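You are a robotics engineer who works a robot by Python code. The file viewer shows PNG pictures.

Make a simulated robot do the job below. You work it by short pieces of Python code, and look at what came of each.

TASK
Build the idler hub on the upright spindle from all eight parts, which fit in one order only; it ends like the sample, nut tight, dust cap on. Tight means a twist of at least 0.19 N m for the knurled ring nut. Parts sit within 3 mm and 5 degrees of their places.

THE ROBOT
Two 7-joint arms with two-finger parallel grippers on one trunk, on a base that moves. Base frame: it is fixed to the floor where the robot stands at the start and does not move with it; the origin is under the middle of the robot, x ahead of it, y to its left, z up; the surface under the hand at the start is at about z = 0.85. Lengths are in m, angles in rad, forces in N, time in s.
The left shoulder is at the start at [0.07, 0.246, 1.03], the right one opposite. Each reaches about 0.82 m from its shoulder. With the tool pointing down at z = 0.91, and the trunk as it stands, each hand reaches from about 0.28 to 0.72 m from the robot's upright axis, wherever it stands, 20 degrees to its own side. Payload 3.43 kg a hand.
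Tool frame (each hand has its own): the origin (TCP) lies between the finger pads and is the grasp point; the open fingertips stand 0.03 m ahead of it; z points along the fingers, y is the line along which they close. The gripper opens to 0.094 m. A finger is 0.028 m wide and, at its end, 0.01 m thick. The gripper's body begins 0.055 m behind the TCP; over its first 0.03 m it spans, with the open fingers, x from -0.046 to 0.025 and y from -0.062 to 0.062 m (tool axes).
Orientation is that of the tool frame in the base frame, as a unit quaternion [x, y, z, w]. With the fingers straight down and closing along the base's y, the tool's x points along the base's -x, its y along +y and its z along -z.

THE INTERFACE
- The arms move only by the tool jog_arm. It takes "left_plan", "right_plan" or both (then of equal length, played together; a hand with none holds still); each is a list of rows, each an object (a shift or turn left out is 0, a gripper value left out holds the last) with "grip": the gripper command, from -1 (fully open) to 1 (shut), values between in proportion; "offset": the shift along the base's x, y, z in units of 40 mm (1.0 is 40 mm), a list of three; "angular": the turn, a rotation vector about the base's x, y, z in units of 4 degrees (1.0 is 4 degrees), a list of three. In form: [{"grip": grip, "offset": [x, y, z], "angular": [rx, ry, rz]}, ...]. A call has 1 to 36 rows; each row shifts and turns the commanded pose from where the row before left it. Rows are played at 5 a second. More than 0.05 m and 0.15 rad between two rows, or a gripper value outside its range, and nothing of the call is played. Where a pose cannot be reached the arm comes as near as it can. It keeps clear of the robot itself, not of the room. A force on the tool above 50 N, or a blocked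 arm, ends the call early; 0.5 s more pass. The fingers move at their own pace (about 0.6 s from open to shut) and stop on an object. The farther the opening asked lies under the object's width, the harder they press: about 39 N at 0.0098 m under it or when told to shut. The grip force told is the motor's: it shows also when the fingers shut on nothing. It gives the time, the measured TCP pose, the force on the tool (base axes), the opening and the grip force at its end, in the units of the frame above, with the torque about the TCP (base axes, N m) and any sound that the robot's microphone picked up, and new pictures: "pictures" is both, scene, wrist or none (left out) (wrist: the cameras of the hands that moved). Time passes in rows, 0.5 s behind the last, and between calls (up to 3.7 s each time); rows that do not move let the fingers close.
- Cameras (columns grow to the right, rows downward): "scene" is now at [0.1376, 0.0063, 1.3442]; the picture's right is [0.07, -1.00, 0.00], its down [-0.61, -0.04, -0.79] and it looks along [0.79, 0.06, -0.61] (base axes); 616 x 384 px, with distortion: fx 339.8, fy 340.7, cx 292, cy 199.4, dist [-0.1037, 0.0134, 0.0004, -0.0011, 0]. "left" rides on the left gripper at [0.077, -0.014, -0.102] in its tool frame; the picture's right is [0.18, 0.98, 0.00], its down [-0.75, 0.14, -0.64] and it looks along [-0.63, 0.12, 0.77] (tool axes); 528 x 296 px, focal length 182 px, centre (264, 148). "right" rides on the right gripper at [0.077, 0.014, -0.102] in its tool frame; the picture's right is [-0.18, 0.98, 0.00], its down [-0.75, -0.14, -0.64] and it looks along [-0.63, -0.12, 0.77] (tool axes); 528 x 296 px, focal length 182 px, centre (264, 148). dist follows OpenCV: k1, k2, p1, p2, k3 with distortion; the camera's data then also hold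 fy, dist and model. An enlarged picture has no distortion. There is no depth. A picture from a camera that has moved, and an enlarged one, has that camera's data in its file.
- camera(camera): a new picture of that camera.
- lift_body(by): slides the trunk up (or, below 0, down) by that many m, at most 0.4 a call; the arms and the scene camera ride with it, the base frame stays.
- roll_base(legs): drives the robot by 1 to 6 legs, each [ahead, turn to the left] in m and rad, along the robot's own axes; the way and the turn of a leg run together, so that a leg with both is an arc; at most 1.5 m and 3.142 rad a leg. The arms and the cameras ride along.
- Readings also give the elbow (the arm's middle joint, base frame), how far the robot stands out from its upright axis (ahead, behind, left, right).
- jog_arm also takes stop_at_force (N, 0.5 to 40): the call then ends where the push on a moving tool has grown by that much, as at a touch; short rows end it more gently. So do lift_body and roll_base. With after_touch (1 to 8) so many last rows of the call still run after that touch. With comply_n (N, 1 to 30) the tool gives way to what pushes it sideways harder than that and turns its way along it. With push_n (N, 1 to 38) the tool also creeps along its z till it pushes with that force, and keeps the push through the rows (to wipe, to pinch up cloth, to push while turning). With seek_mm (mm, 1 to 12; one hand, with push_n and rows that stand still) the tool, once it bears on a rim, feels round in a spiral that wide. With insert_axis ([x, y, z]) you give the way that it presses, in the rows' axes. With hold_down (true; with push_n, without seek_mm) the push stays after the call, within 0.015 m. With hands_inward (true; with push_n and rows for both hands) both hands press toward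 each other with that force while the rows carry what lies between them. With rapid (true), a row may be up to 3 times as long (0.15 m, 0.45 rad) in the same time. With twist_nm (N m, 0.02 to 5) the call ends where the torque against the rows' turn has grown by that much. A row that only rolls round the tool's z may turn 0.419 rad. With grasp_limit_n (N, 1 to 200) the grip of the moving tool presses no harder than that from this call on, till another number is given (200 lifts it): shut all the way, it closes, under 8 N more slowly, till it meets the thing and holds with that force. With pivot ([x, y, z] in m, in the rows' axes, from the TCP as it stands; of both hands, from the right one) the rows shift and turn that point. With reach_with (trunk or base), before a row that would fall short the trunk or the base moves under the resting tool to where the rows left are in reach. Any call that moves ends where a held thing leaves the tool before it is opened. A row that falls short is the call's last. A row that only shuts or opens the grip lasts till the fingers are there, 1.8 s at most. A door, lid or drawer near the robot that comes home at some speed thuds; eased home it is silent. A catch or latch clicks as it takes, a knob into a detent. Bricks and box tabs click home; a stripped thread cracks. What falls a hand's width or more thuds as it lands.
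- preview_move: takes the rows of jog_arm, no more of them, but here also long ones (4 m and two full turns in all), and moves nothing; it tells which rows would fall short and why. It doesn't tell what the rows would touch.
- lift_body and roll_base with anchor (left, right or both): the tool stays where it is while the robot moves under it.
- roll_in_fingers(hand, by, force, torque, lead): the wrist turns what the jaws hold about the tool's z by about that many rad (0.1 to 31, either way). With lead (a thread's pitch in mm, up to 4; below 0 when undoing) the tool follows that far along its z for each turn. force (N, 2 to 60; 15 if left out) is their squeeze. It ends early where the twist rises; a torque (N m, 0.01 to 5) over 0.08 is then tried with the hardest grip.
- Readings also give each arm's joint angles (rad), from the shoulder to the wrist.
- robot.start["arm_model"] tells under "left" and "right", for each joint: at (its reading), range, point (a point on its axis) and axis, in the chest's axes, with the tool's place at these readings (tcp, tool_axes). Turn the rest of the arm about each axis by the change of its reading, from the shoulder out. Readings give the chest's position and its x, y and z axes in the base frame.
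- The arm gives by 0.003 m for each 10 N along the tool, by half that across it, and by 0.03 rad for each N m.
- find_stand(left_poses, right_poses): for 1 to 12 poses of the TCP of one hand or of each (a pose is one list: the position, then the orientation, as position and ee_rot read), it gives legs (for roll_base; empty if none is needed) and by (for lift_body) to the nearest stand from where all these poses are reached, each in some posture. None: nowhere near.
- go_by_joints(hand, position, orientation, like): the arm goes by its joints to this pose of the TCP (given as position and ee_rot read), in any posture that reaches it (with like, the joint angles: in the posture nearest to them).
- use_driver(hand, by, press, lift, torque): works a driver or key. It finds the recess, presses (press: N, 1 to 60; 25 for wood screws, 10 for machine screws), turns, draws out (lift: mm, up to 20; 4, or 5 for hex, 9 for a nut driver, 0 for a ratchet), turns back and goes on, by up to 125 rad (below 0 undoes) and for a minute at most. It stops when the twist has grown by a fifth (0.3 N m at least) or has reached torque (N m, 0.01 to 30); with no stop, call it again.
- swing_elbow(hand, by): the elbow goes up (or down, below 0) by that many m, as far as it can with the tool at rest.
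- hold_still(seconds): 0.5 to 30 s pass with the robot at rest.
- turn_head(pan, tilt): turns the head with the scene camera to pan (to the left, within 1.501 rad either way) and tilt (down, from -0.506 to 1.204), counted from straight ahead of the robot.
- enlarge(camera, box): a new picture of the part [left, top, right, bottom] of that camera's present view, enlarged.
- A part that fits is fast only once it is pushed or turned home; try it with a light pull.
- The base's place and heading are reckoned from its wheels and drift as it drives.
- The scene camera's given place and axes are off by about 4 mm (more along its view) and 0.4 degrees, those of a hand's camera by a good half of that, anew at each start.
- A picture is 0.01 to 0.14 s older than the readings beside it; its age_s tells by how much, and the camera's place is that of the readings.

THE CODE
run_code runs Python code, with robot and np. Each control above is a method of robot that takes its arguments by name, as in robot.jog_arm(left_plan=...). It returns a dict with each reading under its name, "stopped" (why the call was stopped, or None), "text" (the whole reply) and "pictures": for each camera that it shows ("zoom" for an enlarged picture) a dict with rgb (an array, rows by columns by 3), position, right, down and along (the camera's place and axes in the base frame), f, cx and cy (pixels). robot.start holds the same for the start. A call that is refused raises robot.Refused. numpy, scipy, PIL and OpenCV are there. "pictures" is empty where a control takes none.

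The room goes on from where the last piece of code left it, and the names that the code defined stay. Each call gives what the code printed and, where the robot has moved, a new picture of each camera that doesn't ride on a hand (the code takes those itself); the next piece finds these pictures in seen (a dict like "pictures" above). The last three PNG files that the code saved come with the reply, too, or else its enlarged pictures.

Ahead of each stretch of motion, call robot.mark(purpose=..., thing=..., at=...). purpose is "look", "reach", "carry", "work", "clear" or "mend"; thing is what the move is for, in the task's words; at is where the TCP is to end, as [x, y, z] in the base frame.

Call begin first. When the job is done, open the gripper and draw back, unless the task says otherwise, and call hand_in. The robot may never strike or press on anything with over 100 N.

Request:
begin()

```text
The code runs in /workdir/runs/start0.
t: 0.0
left_position: [0.4926, 0.2059, 1.0729]
left_ee_rot: [0.001, 1.0, 0.0, 0.0]
left_ft_force: [-0.7, 0.1, -0.3]
left_torque: [-0.03, -0.03, 0.04]
left_width: 0.0941
left_finger_force: 0.0
left_joint angles: [2.915, 0.047, 0.155, 1.569, 0.401, -1.62, 0.642]
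left_elbow: [0.1632, 0.252, 1.3073]
right_position: [0.3877, -0.17, 1.1236]
right_ee_rot: [0.0, 1.0, 0.001, 0.001]
right_ft_force: [-0.5, -0.7, -0.1]
right_torque: [0.02, 0.01, -0.01]
right_width: 0.0938
right_finger_force: 0.0
right_joint angles: [2.779, 0.705, 0.993, 1.813, 1.733, 2.107, -2.964]
right_elbow: [0.1691, -0.416, 1.2465]
trunk travel left (down, up): [-0.61, 0.23]
robot x, y, heading: [-0.0004, -0.0003, -0.001]
stands out: [0.552, 0.272, 0.309, 0.493]
chest position: [-0.0016, -0.0004, 1.0304]
chest axes: [[1.0, 0.0, -0.0001], [0.0, 1.0, 0.0], [0.0001, 0.0, 1.0]]
head pan, tilt: [0.072, 0.653]
at 0 s; pictures: scene
```

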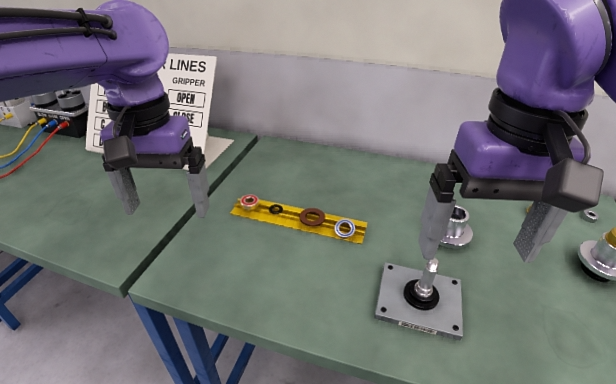

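```python
from PIL import Image
import json
def save(p,name,s=1):
    im=Image.fromarray(p['rgb'])
    if s!=1: im=im.resize((int(im.width*s),int(im.height*s)),Image.LANCZOS)
    im.save(name)
print(robot.start.keys())
print(robot.start['arm_model'])
r=robot.camera(camera='right'); save(r['pictures']['right'],'a.png',2)
print(r['text']); print({k:v for k,v in r['pictures']['right'].items() if k!='rgb'})
r=robot.camera(camera='left'); save(r['pictures']['left'],'b.png',2)
r=robot.enlarge(camera='scene',box=[220,170,380,270]); save(r['pictures']['zoom'],'c.png')
print({k:v for k,v in r['pictures']['zoom'].items() if k!='rgb'}, r['pictures']['zoom']['rgb'].shape)
```

```text
dict_keys(['stopped', 'text', 't', 'left_position', 'left_ee_rot', 'left_ft_force', 'left_torque', 'left_width', 'left_finger_force', 'left_joint angles', 'left_elbow', 'right_position', 'right_ee_rot', 'right_ft_force', 'right_torque', 'right_width', 'right_finger_force', 'right_joint angles', 'right_elbow', 'trunk travel left (down, up)', 'robot x, y, heading', 'stands out', 'chest position', 'chest axes', 'head pan, tilt', 'pictures', 'arm_model'])
{'left': {'at': [2.91522, 0.04695, 0.15551, 1.56923, 0.40177, -1.62019, 0.6428], 'range': [[-1.15192, 2.96706], [-0.40143, 2.56563], [-2.56563, 2.56563], [0.03491, 2.51327], [-2.86234, 2.86234], [-2.86234, 2.86234], [-3.00197, 3.00197]], 'point': [[0.0699, 0.1771, 0.0001], [0.0699, 0.2463, 0.0001], [0.0893, 0.2504, 0.0846], [0.1633, 0.2554, 0.2756], [0.2732, 0.2402, 0.2816], [0.4926, 0.205, 0.2332], [0.4926, 0.205, 0.1782]], 'axis': [[0.0, -1.0, 0.0], [-0.9745, 0.0, 0.2243], [-0.224, -0.0471, -0.9735], [0.1406, 0.9868, -0.08], [-0.9647, 0.1547, 0.213], [-0.5192, -0.6931, 0.5001], [-0.0001, 0.0, 1.0]], 'slides': [False, False, False, False, False, False, False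], 'tcp': [0.4926, 0.205, 0.0432], 'tool_axes': [[-1.0, 0.0, -0.0001], [0.0, 1.0, 0.0], [0.0001, 0.0, -1.0]]}, 'right': {'at': [2.77787, 0.70441, 0.99397, 1.8141, 1.73398, 2.10661, -2.96339], 'range': [[-1.15192, 2.96706], [-0.40143, 2.56563], [-2.56563, 2.56563], [0.03491, 2.51327], [-2.86234, 2.86234], [-2.86234, 2.86234], [-3.00197, 3.00197]], 'point': [[0.0699, -0.177, 0.0001], [0.0699, -0.2462, 0.0001], [0.0934, -0.3025, 0.0619], [0.1692, -0.4148, 0.2156], [0.248, -0.3459, 0.2525], [0.3883, -0.1694, 0.2827], [0.3883, -0.1694, 0.2277]], 'axis': [[0.0, -1.0, 0.0], [0.9346, 0.0, -0.3556], [0.2709, -0.6476, 0.7122], [-0.6578, 0.4156, 0.6282], [0.6168, 0.7758, 0.1327], [-0.1533, 0.8521, -0.5004], [0.0003, -0.0002, -1.0]], 'slides': [False, False, False, False, False, False, False], 'tcp': [0.3883, -0.1694, 0.0927], 'tool_axes': [[-1.0, 0.0001, -0.0003], [0.0001, 1.0, -0.0002], [0.0003, -0.0002, -1.0]]}}
taken
{'position': array([ 0.3102, -0.1548,  1.2244]), 'right': array([ 1.854e-01,  9.827e-01, -2.000e-04]), 'down': array([ 0.754 , -0.1421,  0.6413]), 'along': array([ 0.6301, -0.119 , -0.7673]), 'f': 181.5, 'cx': 264.0, 'cy': 148.0, 'age_s': 0.035}
{'position': array([0.1376, 0.0063, 1.3442]), 'right': array([ 0.0722, -0.9974,  0.    ]), 'down': array([-0.6058, -0.0438, -0.7944]), 'along': array([ 0.7923,  0.0574, -0.6074]), 'f': 1294.6, 'cx': 276.4, 'cy': 113.0, 'age_s': 0.015} (385, 616, 3)
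at 0 s; pictures: a.png, b.png, c.png
```

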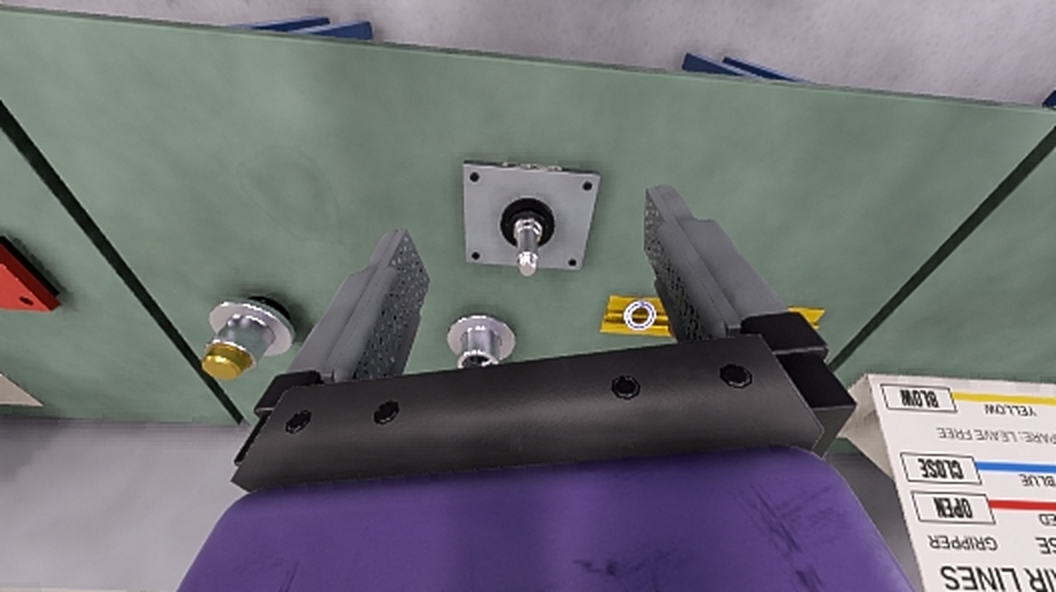

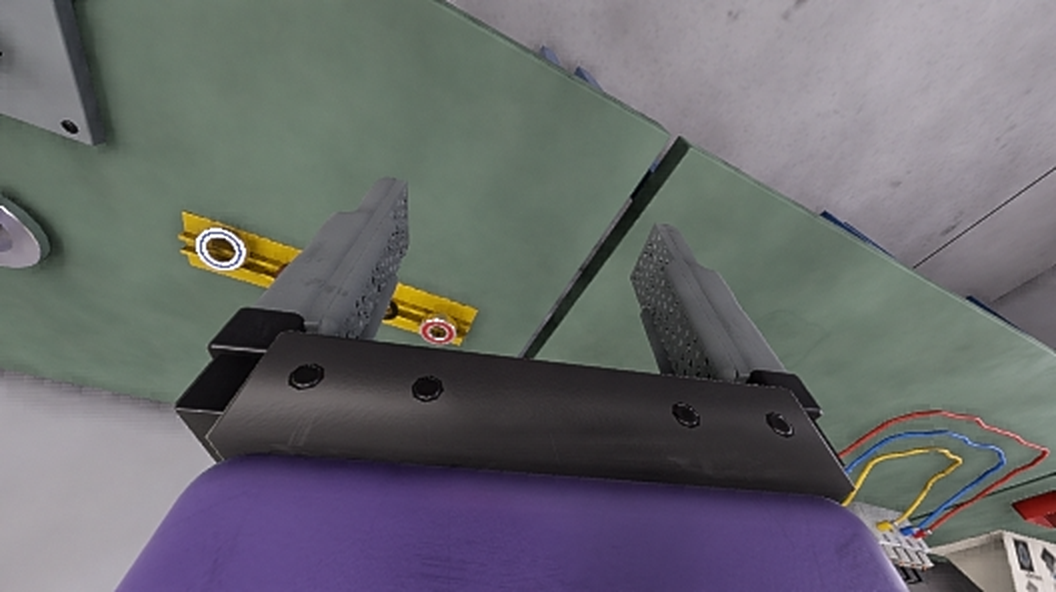

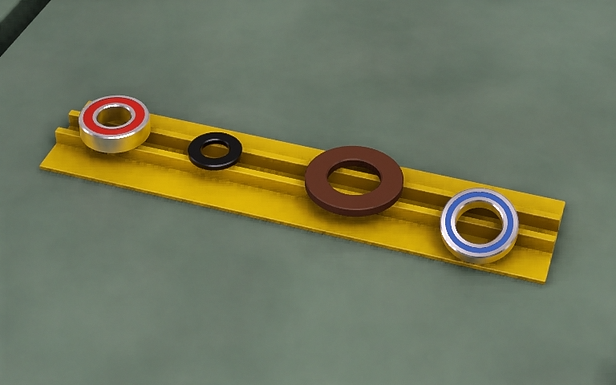

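```python
def zoom(cam,box,name=None,s=1):
    r=robot.enlarge(camera=cam,box=box); p=r['pictures']['zoom']
    if name: save(p,name,s)
    return p
zs=zoom('scene',[360,245,480,345],'a.png',2)
zh=zoom('scene',[420,190,500,260],'b.png',2)
zr=zoom('scene',[506,180,616,300],'c.png',2)
```

```text
at 0 s; pictures: a.png, b.png, c.png
```

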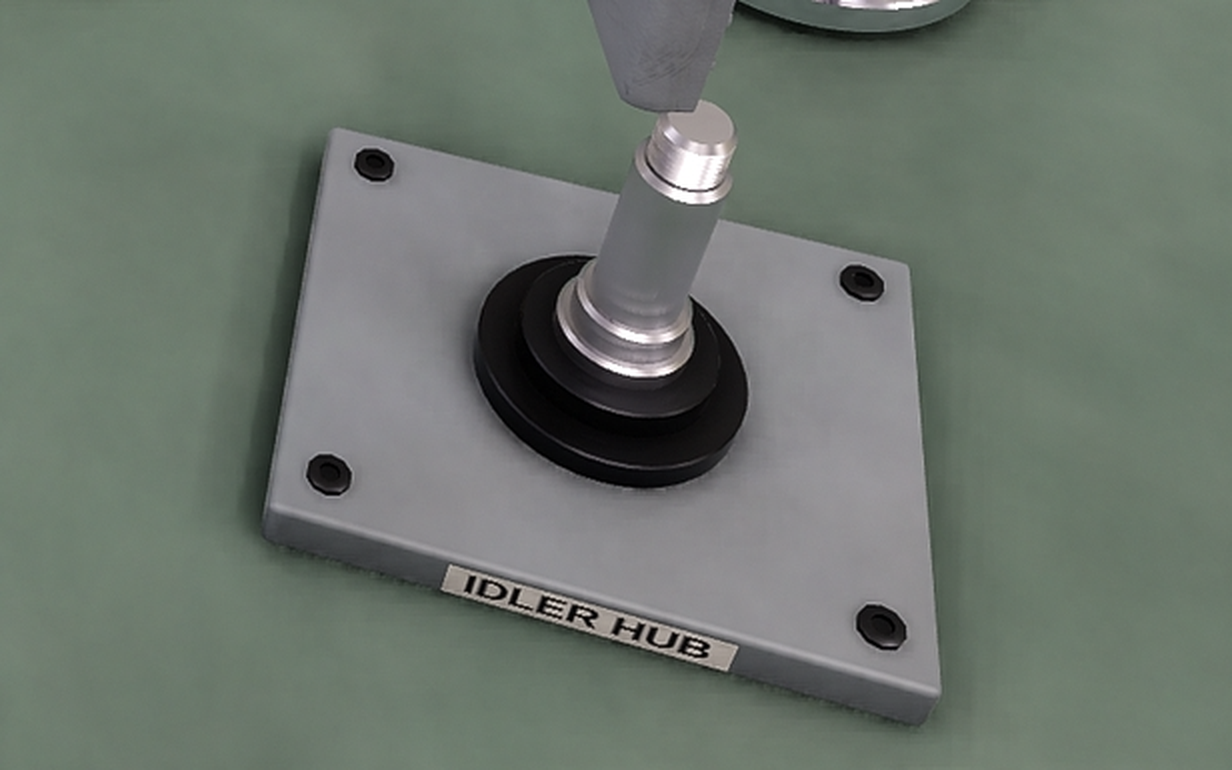

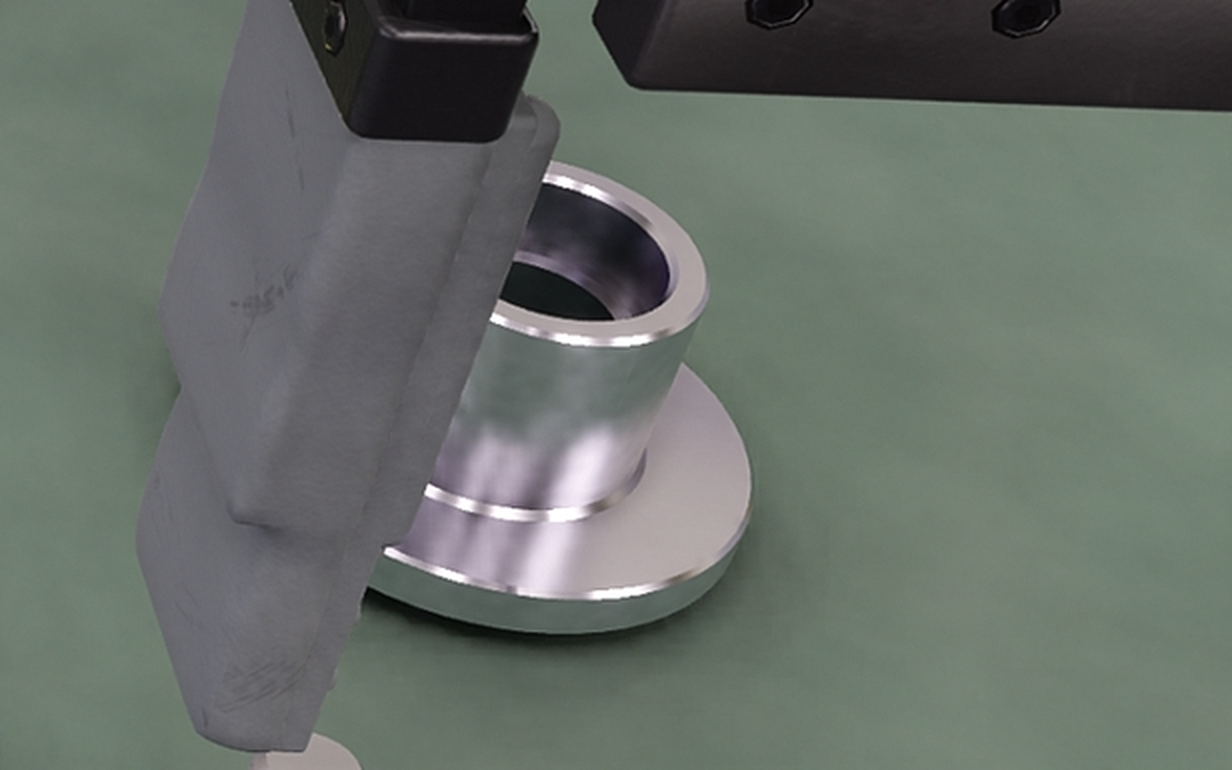

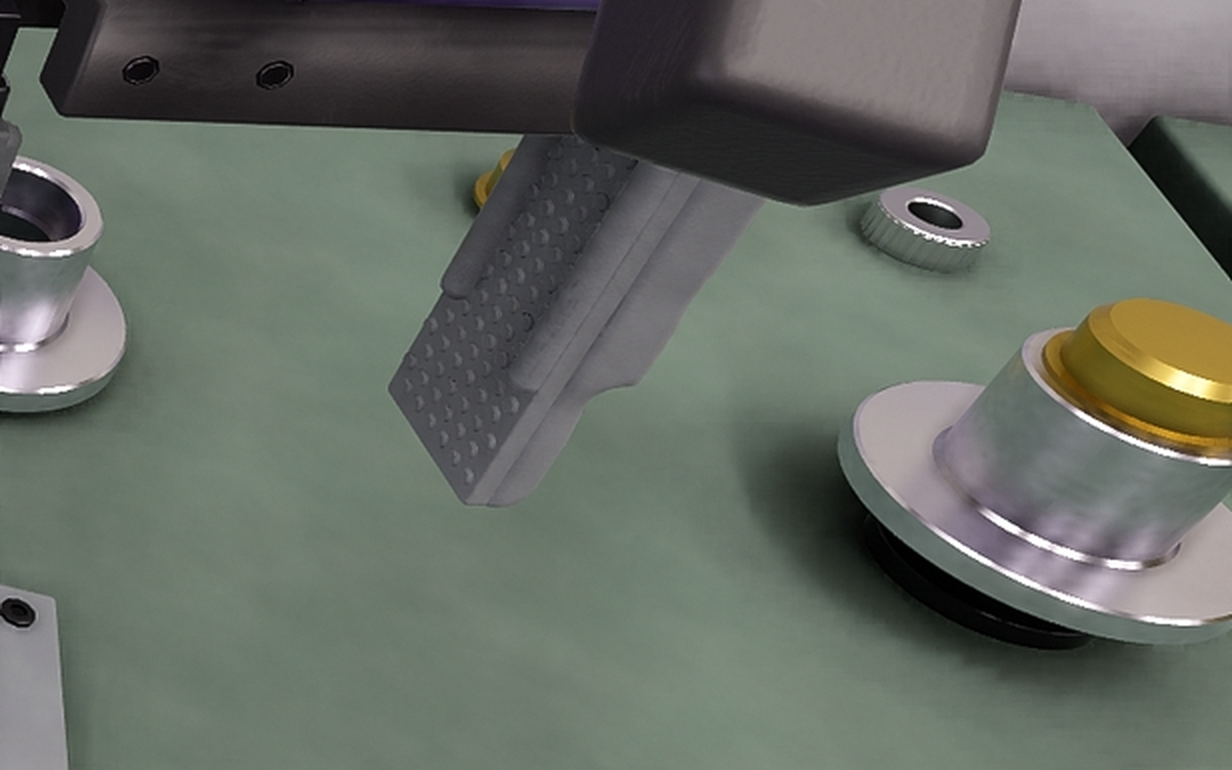

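```python
import cv2
from scipy.spatial.transform import Rotation as R
from scipy.optimize import least_squares
np.set_printoptions(precision=4,suppress=True,linewidth=160)
def ray(p,u,v):
    if 'dist' in p and p['dist'] is not None:
        K=np.array([[p['f'],0,p['cx']],[0,p.get('fy',p['f']),p['cy']],[0,0,1]])
        x,y=cv2.undistortPoints(np.array([[[u,v]]],float),K,np.array(p['dist'],float))[0,0]
    else:
        x=(u-p['cx'])/p['f']; y=(v-p['cy'])/p['f']
    d=np.array(p['along'])+x*np.array(p['right'])+y*np.array(p['down'])
    return np.array(p['position']),d
def onz(p,u,v,z):
    o,d=ray(p,u,v); return o+d*(z-o[2])/d[2]
def proj(p,X):
    X=np.atleast_2d(X)-np.array(p['position'])
    M=np.array([p['right'],p['down'],p['along']]).T
    c=np.linalg.solve(M,X.T).T
    return np.stack([p['cx']+p['f']*c[:,0]/c[:,2],p['cy']+p['f']*c[:,1]/c[:,2]],1)
def tri(lst):
    A=np.zeros((3,3));b=np.zeros(3);rs=[]
    for p,u,v in lst:
        o,d=ray(p,u,v); d=d/np.linalg.norm(d); P=np.eye(3)-np.outer(d,d); A+=P;b+=P@o; rs.append((P,o))
    X=np.linalg.solve(A,b); return X,[np.linalg.norm(P@(X-o)) for P,o in rs]
sc=robot.start['pictures']['scene']
print({k:v for k,v in sc.items() if k!='rgb'})
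for n,(u,v,z) in dict(red=(249,200,.865),washer=(275,208,.86),seal=(312,215,.86),blue=(345,228,.865),spindle=(421,293,.865),hub=(452,233,.855),nut=(589,215,.86),cap=(535,209,.86),sample=(598,270,.86)).items():
    print(n,onz(sc,u,v,z))
zR1=zoom('right',[220,70,310,145],'a.png',2)
zR2=zoom('right',[90,135,160,195],'b.png',2)
zR3=zoom('right',[210,140,345,195],'c.png',2)
```

```text
{'position': array([0.1376, 0.0063, 1.3442]), 'right': array([ 0.0722, -0.9974,  0.    ]), 'down': array([-0.6058, -0.0438, -0.7944]), 'along': array([ 0.7923,  0.0574, -0.6074]), 'f': 339.8, 'cx': 292.0, 'cy': 199.4, 'fy': 340.7, 'dist': array([-0.1037,  0.0134,  0.0004, -0.0011,  0.    ]), 'model': 'radial', 'age_s': 0.015}
red [0.7532 0.1509 0.865 ]
washer [0.7344 0.0883 0.86  ]
seal [0.7158 0.0038 0.86  ]
blue [ 0.6724 -0.0665  0.865 ]
spindle [ 0.5124 -0.1916  0.865 ]
hub [ 0.6825 -0.299   0.855 ]
nut [ 0.7599 -0.6672  0.86  ]
cap [ 0.7739 -0.5316  0.86  ]
sample [ 0.5829 -0.575   0.86  ]
at 0 s; pictures: a.png, b.png, c.png
```

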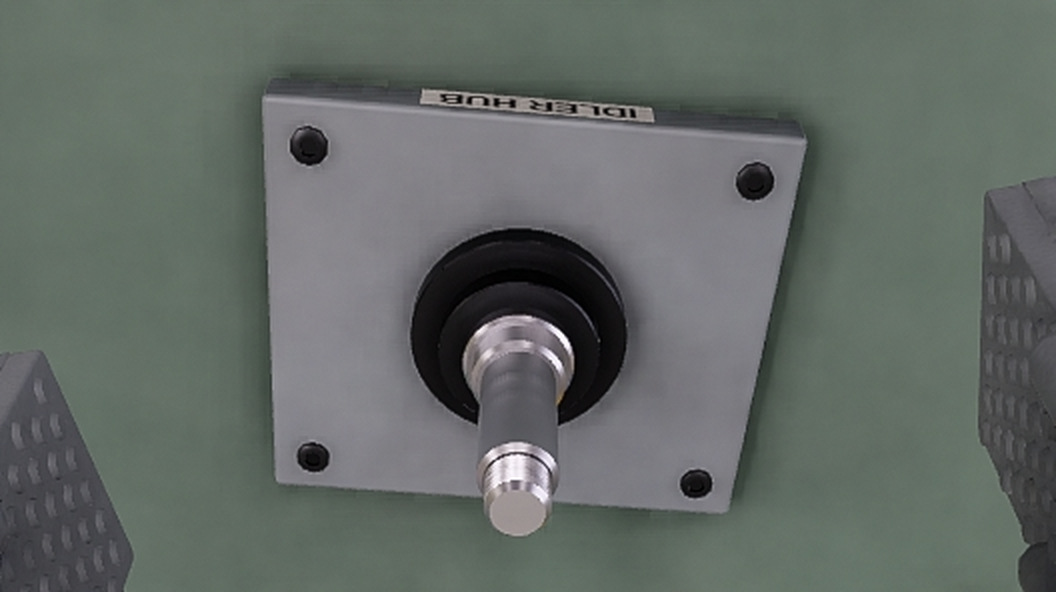

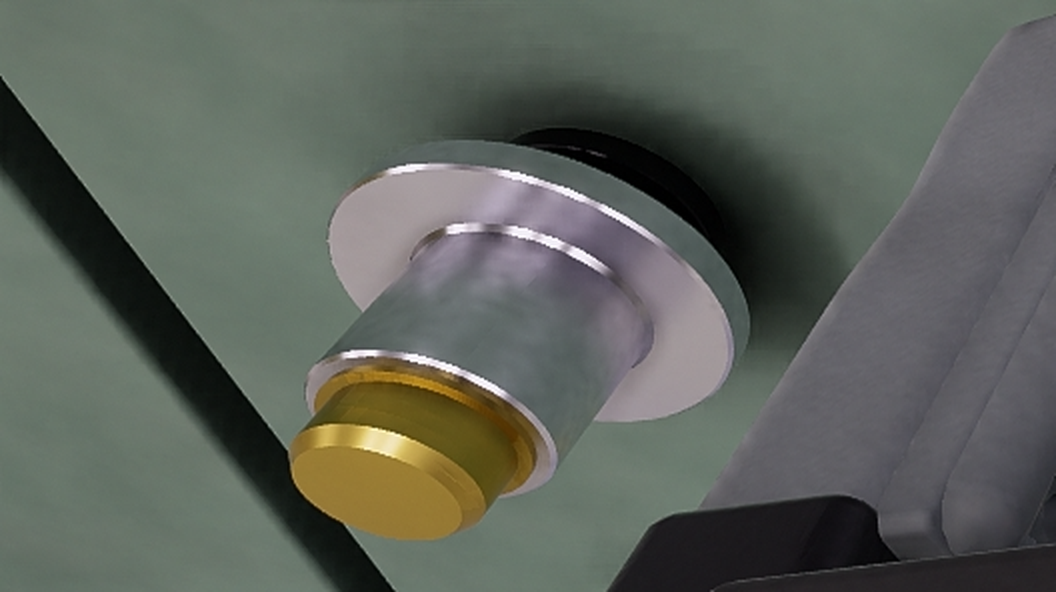

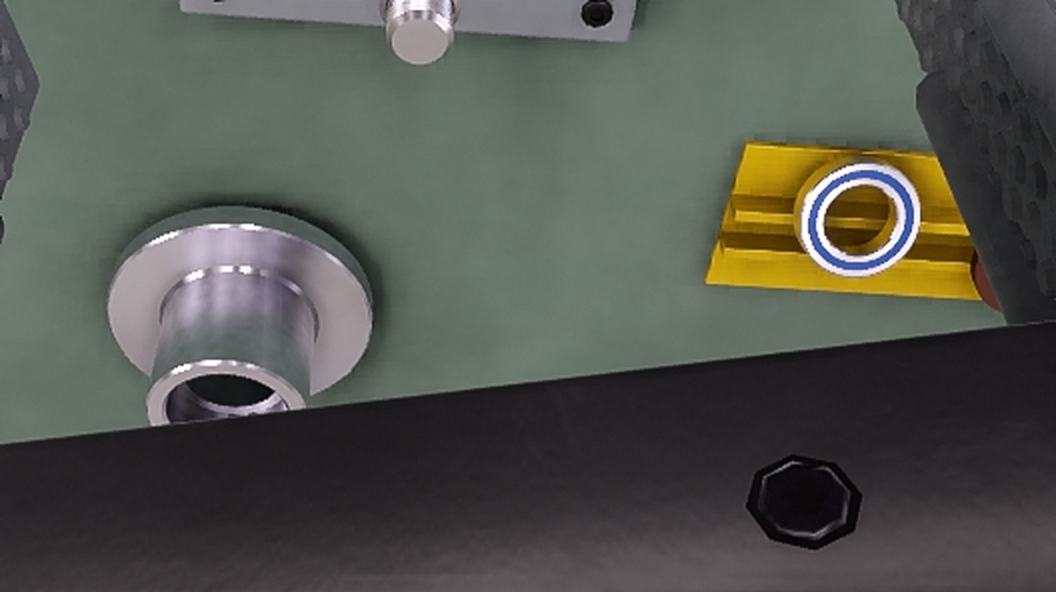

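```python
# matches (2x pictures)
m=[((374,163),(696,484)),((861,281),(313,457)),((881,625),(309,146)),((329,473),(755,182)),((700,124),(518,511))]
for a,b in m:
    print(tri([(zs,a[0]/2,a[1]/2),(zR1,b[0]/2,b[1]/2)]))
for u,v in [(131,291),(405,380),(258,137),(430,163)]:
    print(onz(sc,u,v,.85))
pr=robot.camera(camera='right')['pictures']['right']
pl=robot.camera(camera='left')['pictures']['left']
for u,v in [(0,8),(1040,107),(0,105),(240,420)]:
    print(onz(pr,u/2,v/2,.85))
print(tri([(sc,345,228),(pr,320,158),(pl,110,124.5)]))
print(tri([(sc,249,200),(pl,219,165.5)]))
print(robot.turn_head.__doc__)
```

```text
(array([ 0.5677, -0.1474,  0.8634]), [np.float64(0.002323960801293287), np.float64(0.002323960801293344)])
(array([ 0.5314, -0.2566,  0.8717]), [np.float64(0.0027120161914968906), np.float64(0.0027120161914967055)])
(array([ 0.4398, -0.2317,  0.8723]), [np.float64(0.0019918151240343866), np.float64(0.00199181512403438)])
(array([ 0.4732, -0.122 ,  0.8657]), [np.float64(0.0018119024190073405), np.float64(0.0018119024190073503)])
(array([ 0.5056, -0.191 ,  0.9508]), [np.float64(0.0020483822002854367), np.float64(0.0020483822002853105)])
[0.4895 0.3241 0.85  ]
[ 0.3653 -0.1417  0.85  ]
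[1.0982 0.1838 0.85  ]
[ 0.9806 -0.327   0.85  ]
[ 0.2404 -0.5761  0.85  ]
[0.4798 0.301  0.85  ]
[ 0.2979 -0.6543  0.85  ]
[ 0.8161 -0.8019  0.85  ]
(array([ 0.6603, -0.068 ,  0.8741]), [np.float64(0.003292883435878712), np.float64(0.0023934468149953), np.float64(0.0010993599468761986)])
(array([0.7235, 0.1445, 0.8865]), [np.float64(0.0013295728201616042), np.float64(0.001329572820161655)])
None
at 0 s; pictures: none, as the robot has not moved
```

```python
robot.mark(purpose='look',thing='the eight parts and the sample',at=[0.3877,-0.17,1.1236])
r=robot.turn_head(pan=-0.55,tilt=0.75)
print(r['text'])
sc2=r['pictures']['scene']; save(sc2,'a.png',2)
print({k:v for k,v in sc2.items() if k!='rgb'})
```

```text
t: 1.4
left_position: [0.4926, 0.2059, 1.0729]
left_ee_rot: [0.001, 1.0, 0.0, 0.0]
left_ft_force: [-0.1, -0.4, 0.9]
left_torque: [-0.01, 0.01, -0.02]
left_width: 0.0941
left_finger_force: 0.0
left_joint angles: [2.915, 0.047, 0.155, 1.569, 0.401, -1.62, 0.642]
left_elbow: [0.1632, 0.252, 1.3073]
right_position: [0.3877, -0.17, 1.1236]
right_ee_rot: [0.0, 1.0, 0.001, 0.001]
right_ft_force: [-0.5, 0.3, -0.1]
right_torque: [0.0, 0.04, 0.01]
right_width: 0.0938
right_finger_force: 0.1
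right_joint angles: [2.779, 0.705, 0.993, 1.813, 1.733, 2.107, -2.964]
right_elbow: [0.1691, -0.416, 1.2465]
trunk travel left (down, up): [-0.61, 0.23]
robot x, y, heading: [-0.0004, -0.0003, -0.001]
stands out: [0.552, 0.272, 0.309, 0.493]
chest position: [-0.0016, -0.0005, 1.0304]
chest axes: [[1.0, 0.0, -0.0001], [0.0, 1.0, 0.0], [0.0001, 0.0, 1.0]]
head pan, tilt: [-0.552, 0.75]
{'position': array([ 0.1216, -0.0439,  1.3358]), 'right': array([-0.5234, -0.8521,  0.    ]), 'down': array([-0.5811,  0.3569, -0.7315]), 'along': array([ 0.6233, -0.3828, -0.6819]), 'f': 339.8, 'cx': 292.0, 'cy': 199.4, 'fy': 340.7, 'dist': array([-0.1037,  0.0134,  0.0004, -0.0011,  0.    ]), 'model': 'radial', 'age_s': 0.03}
at 1 s; pictures: scene, a.png
```

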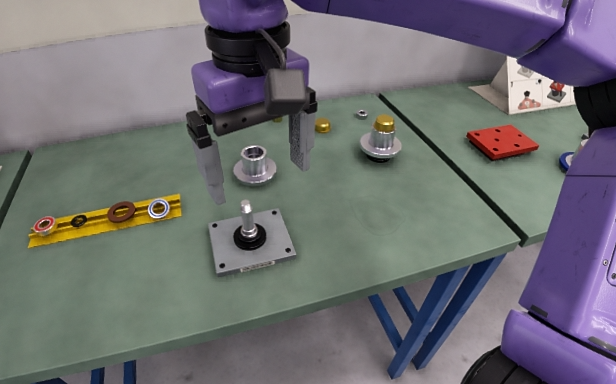

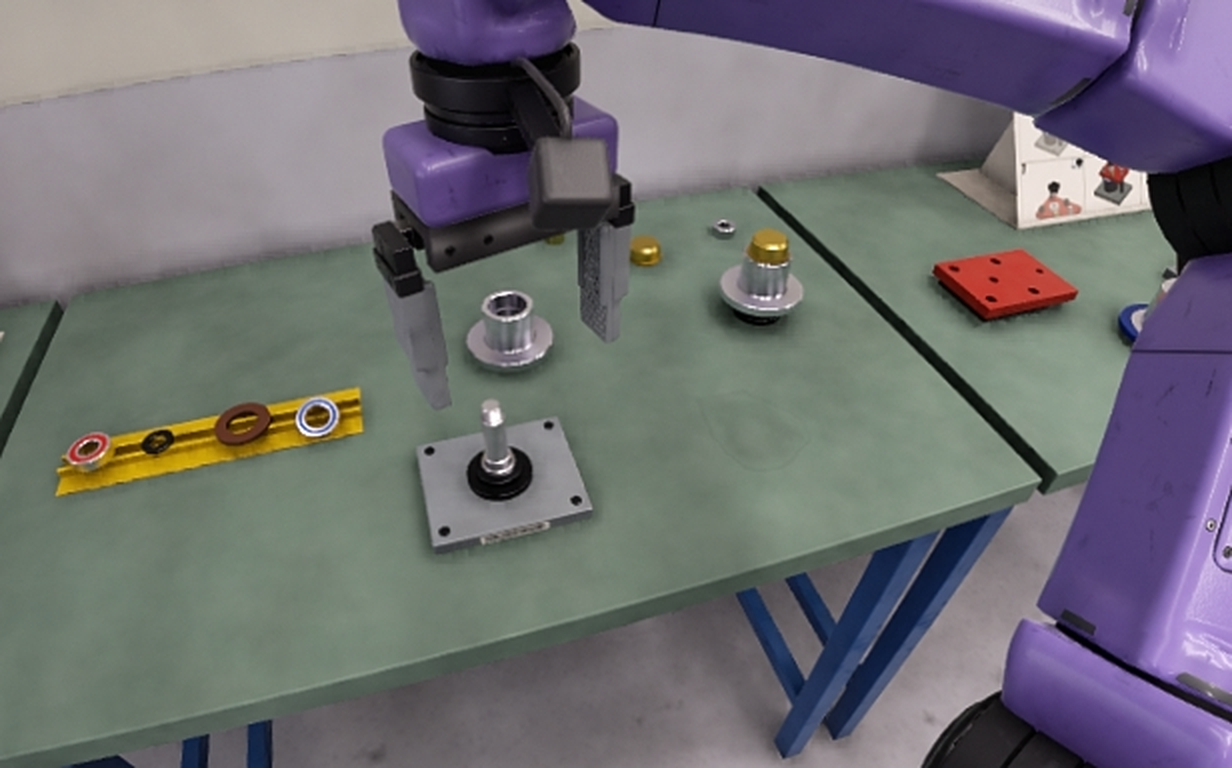

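```python
z2a=zoom('scene',[265,95,405,175],'a.png',2)
z2s=zoom('scene',[202,194,298,254],'b.png',2)
z2h=zoom('scene',[215,140,295,190],'c.png',2)
for n,(u,v,z) in dict(spacer=(277,120,.853),cap=(322,128,.853),nut=(362,115,.855)).items(): print(n,onz(sc2,u,v,z))
for u,v in [(395,377),(420,367)]: print('leg',onz(sc2,u,v,0))
```

```text
spacer [ 0.8621 -0.4494  0.853 ]
cap [ 0.7614 -0.5322  0.853 ]
nut [ 0.7579 -0.6707  0.855 ]
leg [ 0.2985 -0.6116  0.    ]
leg [ 0.2723 -0.7199  0.    ]
at 1 s; pictures: a.png, b.png, c.png
```

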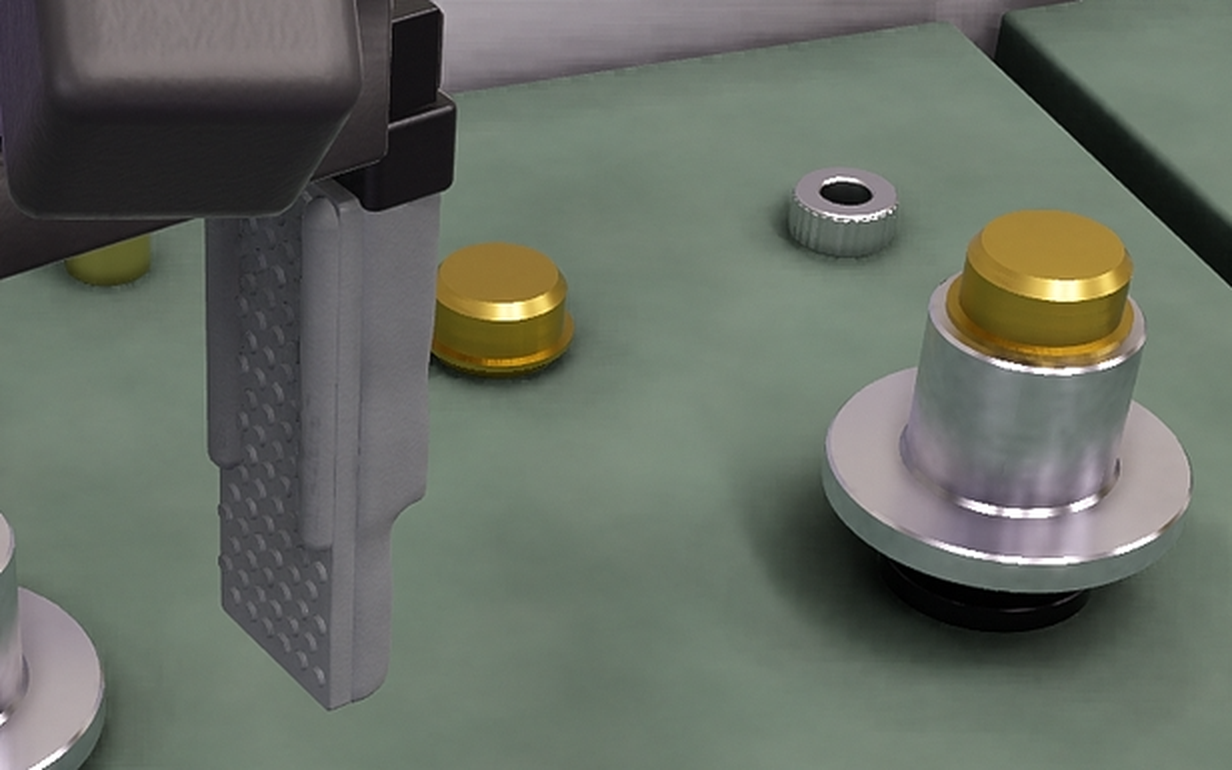

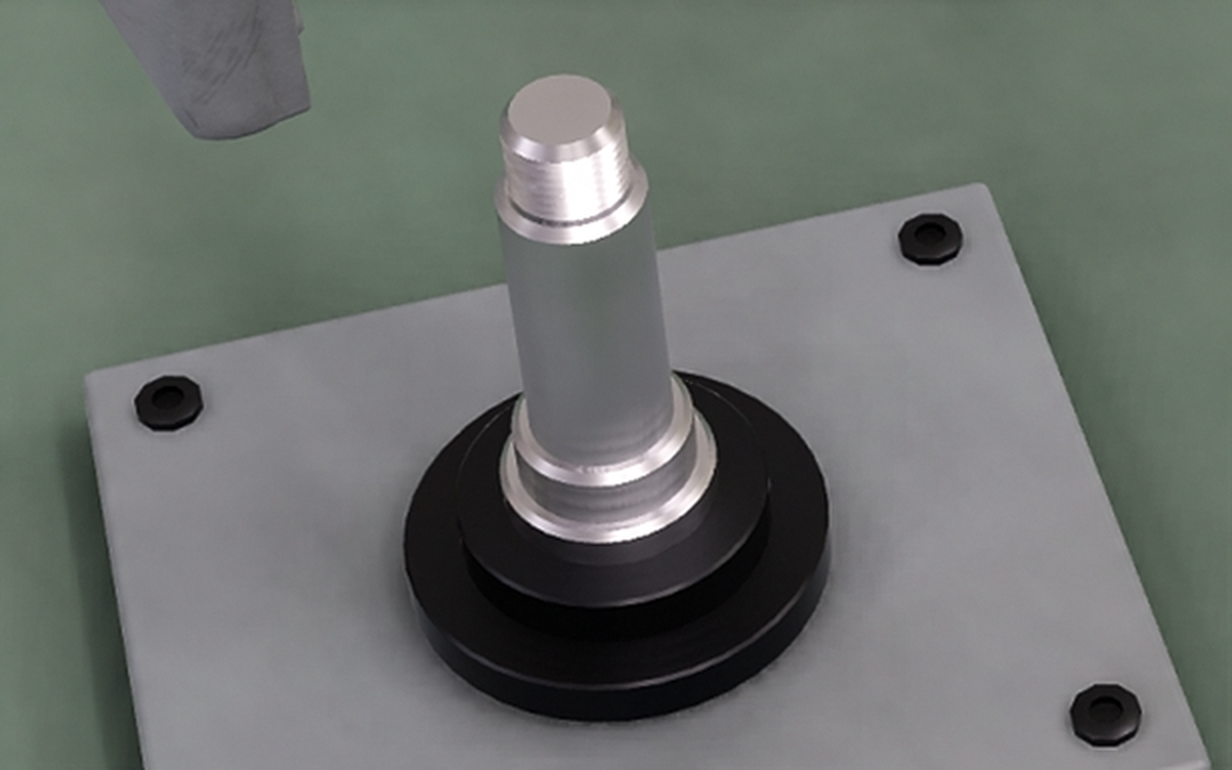

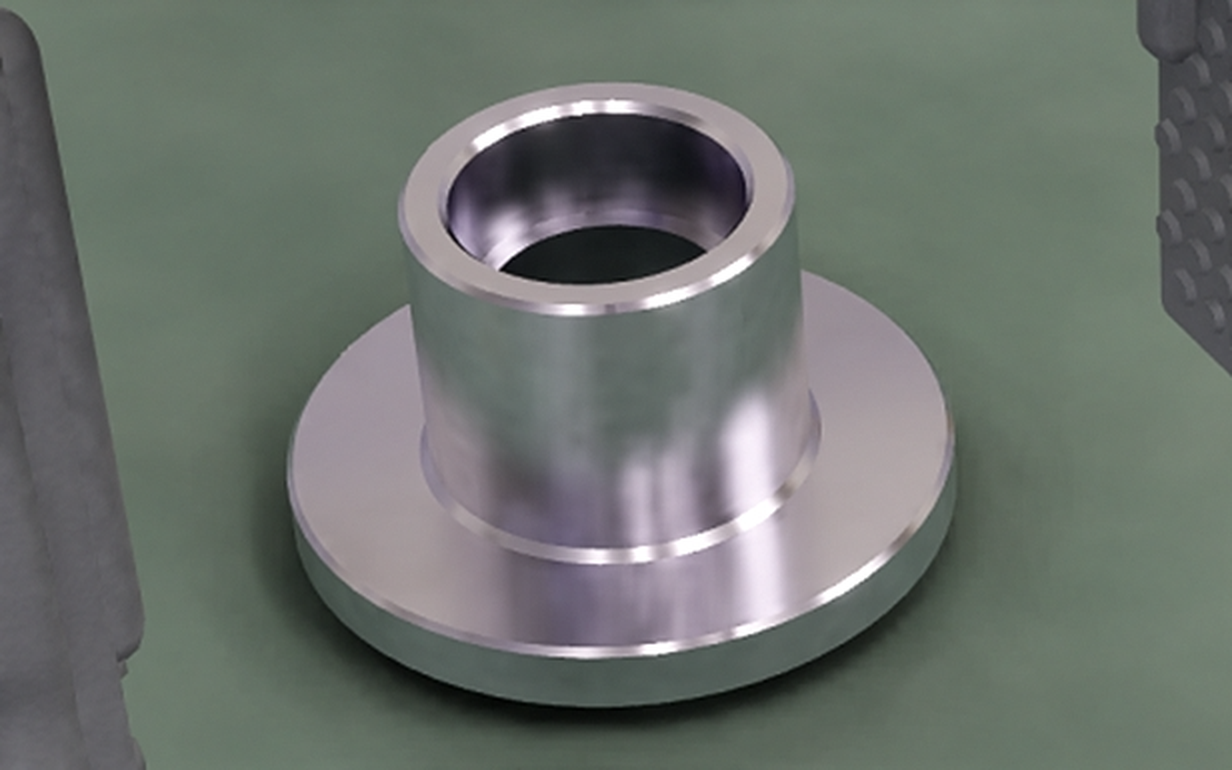

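```python
def circ_z(p,pts,z,s=2):
    P=np.array([onz(p,u/s,v/s,z)[:2] for u,v in pts])
    c=P.mean(0)
    f=least_squares(lambda a:np.linalg.norm(P-a[:2],axis=1)-a[2],[c[0],c[1],.015])
    return f.x
def circ_ax(p,pts,xy,z0=.9,s=2):
    def res(a):
        P=np.array([onz(p,u/s,v/s,a[0])[:2] for u,v in pts])
        return np.linalg.norm(P-xy,axis=1)-a[1]
    f=least_squares(res,[z0,.015]); return f.x[0],2*f.x[1],np.abs(f.fun).max()
top=circ_z(z2s,[(508,113),(611,103),(562,74),(557,142)],.948); print(top)
for n,pts in dict(thr=[(500,132),(624,118),(558,162)],shaft=[(495,200),(648,185),(565,244)],bseat=[(511,432),(696,418),(598,487)],sseat=[(500,470),(717,455),(603,543)],bl1=[(457,510),(770,480),(606,606)],bl2=[(404,545),(830,510),(610,687)]).items():
    print(n,np.array(circ_ax(z2s,pts,top[:2])))
ht=circ_z(z2h,[(438,208),(756,187),(600,100),(592,284)],.905);print('hub',ht)
for n,pts in dict(od=[(398,215),(796,190),(590,317)],bore=[(446,215),(748,195),(600,113)],step=[(500,272),(610,225),(707,250)],fl=[(287,470),(955,430),(600,658)],fil=[(419,455),(822,430),(605,564)]).items():
    print(n,np.array(circ_ax(z2h,pts,ht[:2])))
z2b=zoom('scene',[95,185,185,235],'a.png',2)
z2c=zoom('scene',[20,200,100,250],'b.png',2)
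```

```text
[ 0.5105 -0.1917  0.0066]
thr [0.9461 0.0163 0.0001]
shaft [0.8892 0.0842 0.0079]
bseat [0.8881 0.0257 0.0006]
sseat [0.8791 0.0304 0.0005]
bl1 [0.8739 0.0443 0.0007]
bl2 [0.8663 0.0606 0.0007]
hub [ 0.6887 -0.2934  0.0227]
od [0.9035 0.0569 0.0001]
bore [0.9035 0.0432 0.0001]
step [1.3358 1.2391 0.    ]
fl [0.8593 0.0992 0.0003]
fil [0.8604 0.0599 0.0001]
at 1 s; pictures: a.png, b.png
```

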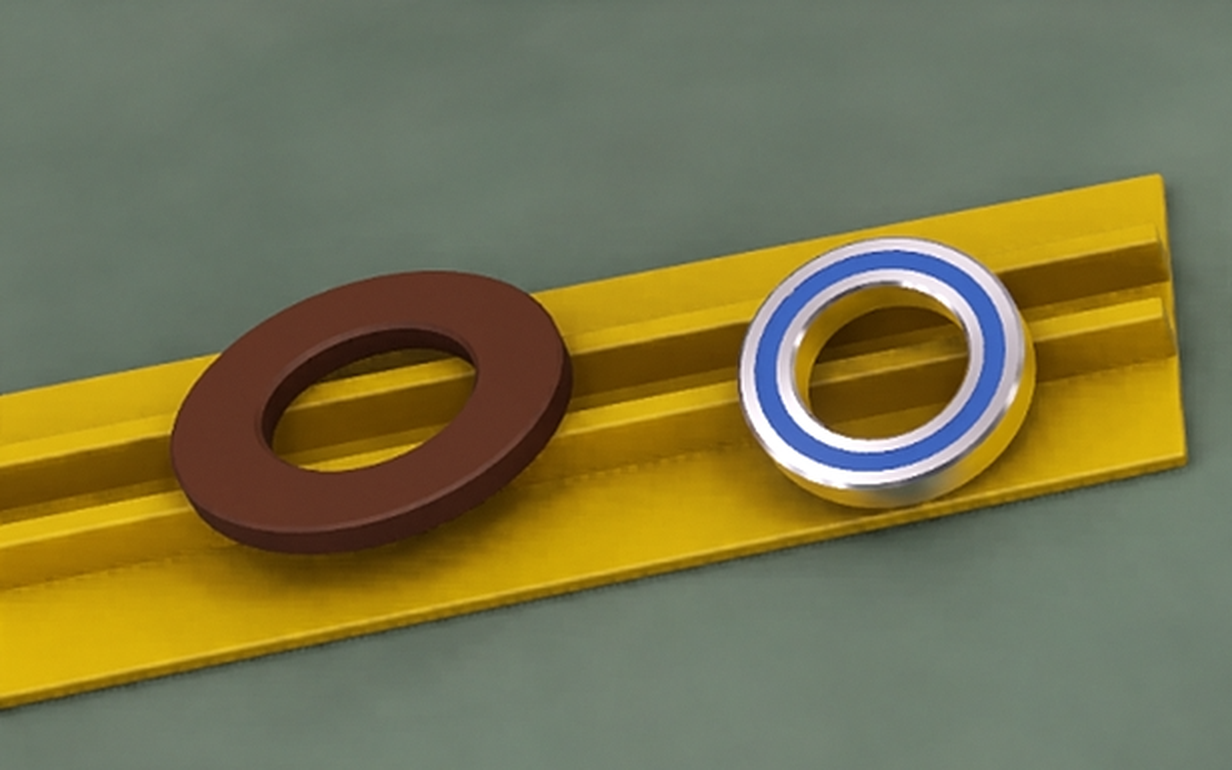

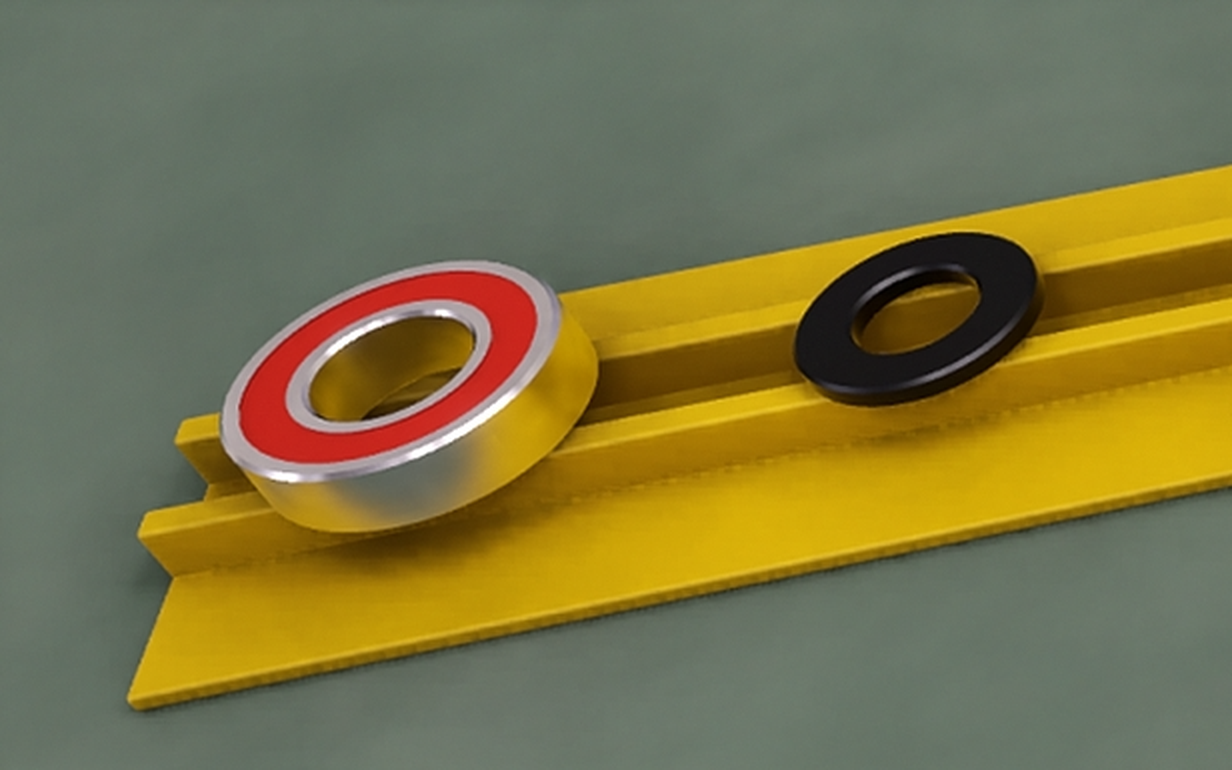

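```python
zLb=zoom('left',[85,105,145,140],'a.png',2)
zRb=zoom('right',[295,143,345,173],'b.png',2)
def hsv(p): return cv2.cvtColor(p['rgb'],cv2.COLOR_RGB2HSV).astype(int)
def ring_contours(mask):
    mask=cv2.morphologyEx(mask.astype(np.uint8),cv2.MORPH_CLOSE,np.ones((3,3),np.uint8))
    cs,h=cv2.findContours(mask,cv2.RETR_CCOMP,cv2.CHAIN_APPROX_NONE)
    i=max(range(len(cs)),key=lambda i:cv2.contourArea(cs[i]))
    kids=[j for j in range(len(cs)) if h[0][j][3]==i]
    inner=cs[max(kids,key=lambda j:cv2.contourArea(cs[j]))][:,0].astype(float) if kids else None
    return cs[i][:,0].astype(float),inner
def rays(p,uv):
    uv=np.asarray(uv,float)
    return np.array(p['along'])+((uv[:,0:1]-p['cx'])/p['f'])*np.array(p['right'])+((uv[:,1:2]-p['cy'])/p['f'])*np.array(p['down'])
def planepts(p,uv,c,n):
    D=rays(p,uv);o=np.array(p['position']); return o+D*(((c-o)@n)/(D@n))[:,None]
def nrm(a,b): n=np.array([a,b,1.]); return n/np.linalg.norm(n)
def bluemask(p):
    a=p['rgb'].astype(int); return (a[...,2]-a[...,0]>50)&(a[...,2]-a[...,1]>25)&(a[...,1]>a[...,0])
for p in (z2b,zLb,zRb):
    o,i=ring_contours(bluemask(p))
    c0=onz(p,*o.mean(0),.872)
    def res(a):
        c=np.array([a[0],a[1],.872]);n=nrm(a[2],a[3])
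        return np.r_[np.linalg.norm(planepts(p,o+.5,c,n)-c,axis=1)-a[4],np.linalg.norm(planepts(p,i+.5,c,n)-c,axis=1)-a[5]]
    f=least_squares(res,[c0[0],c0[1],0,0,.018,.015]); print(f.x,np.std(f.fun),np.degrees(np.arctan(np.hypot(*f.x[2:4]))),np.degrees(np.arctan2(f.x[3],f.x[2])))
```

```text
[ 0.6617 -0.0663 -0.4179  0.116   0.0181  0.0152] 8.521576226935131e-05 23.448325065019013 164.48870735218398
[ 0.6625 -0.0705 -0.4192  0.1168  0.0183  0.0154] 7.01054622519565e-05 23.51492991074167 164.431926864211
[ 0.6608 -0.0697 -0.414   0.1115  0.018   0.0151] 7.723224482660049e-05 23.208812862987003 164.92351950734192
at 1 s; pictures: a.png, b.png
```

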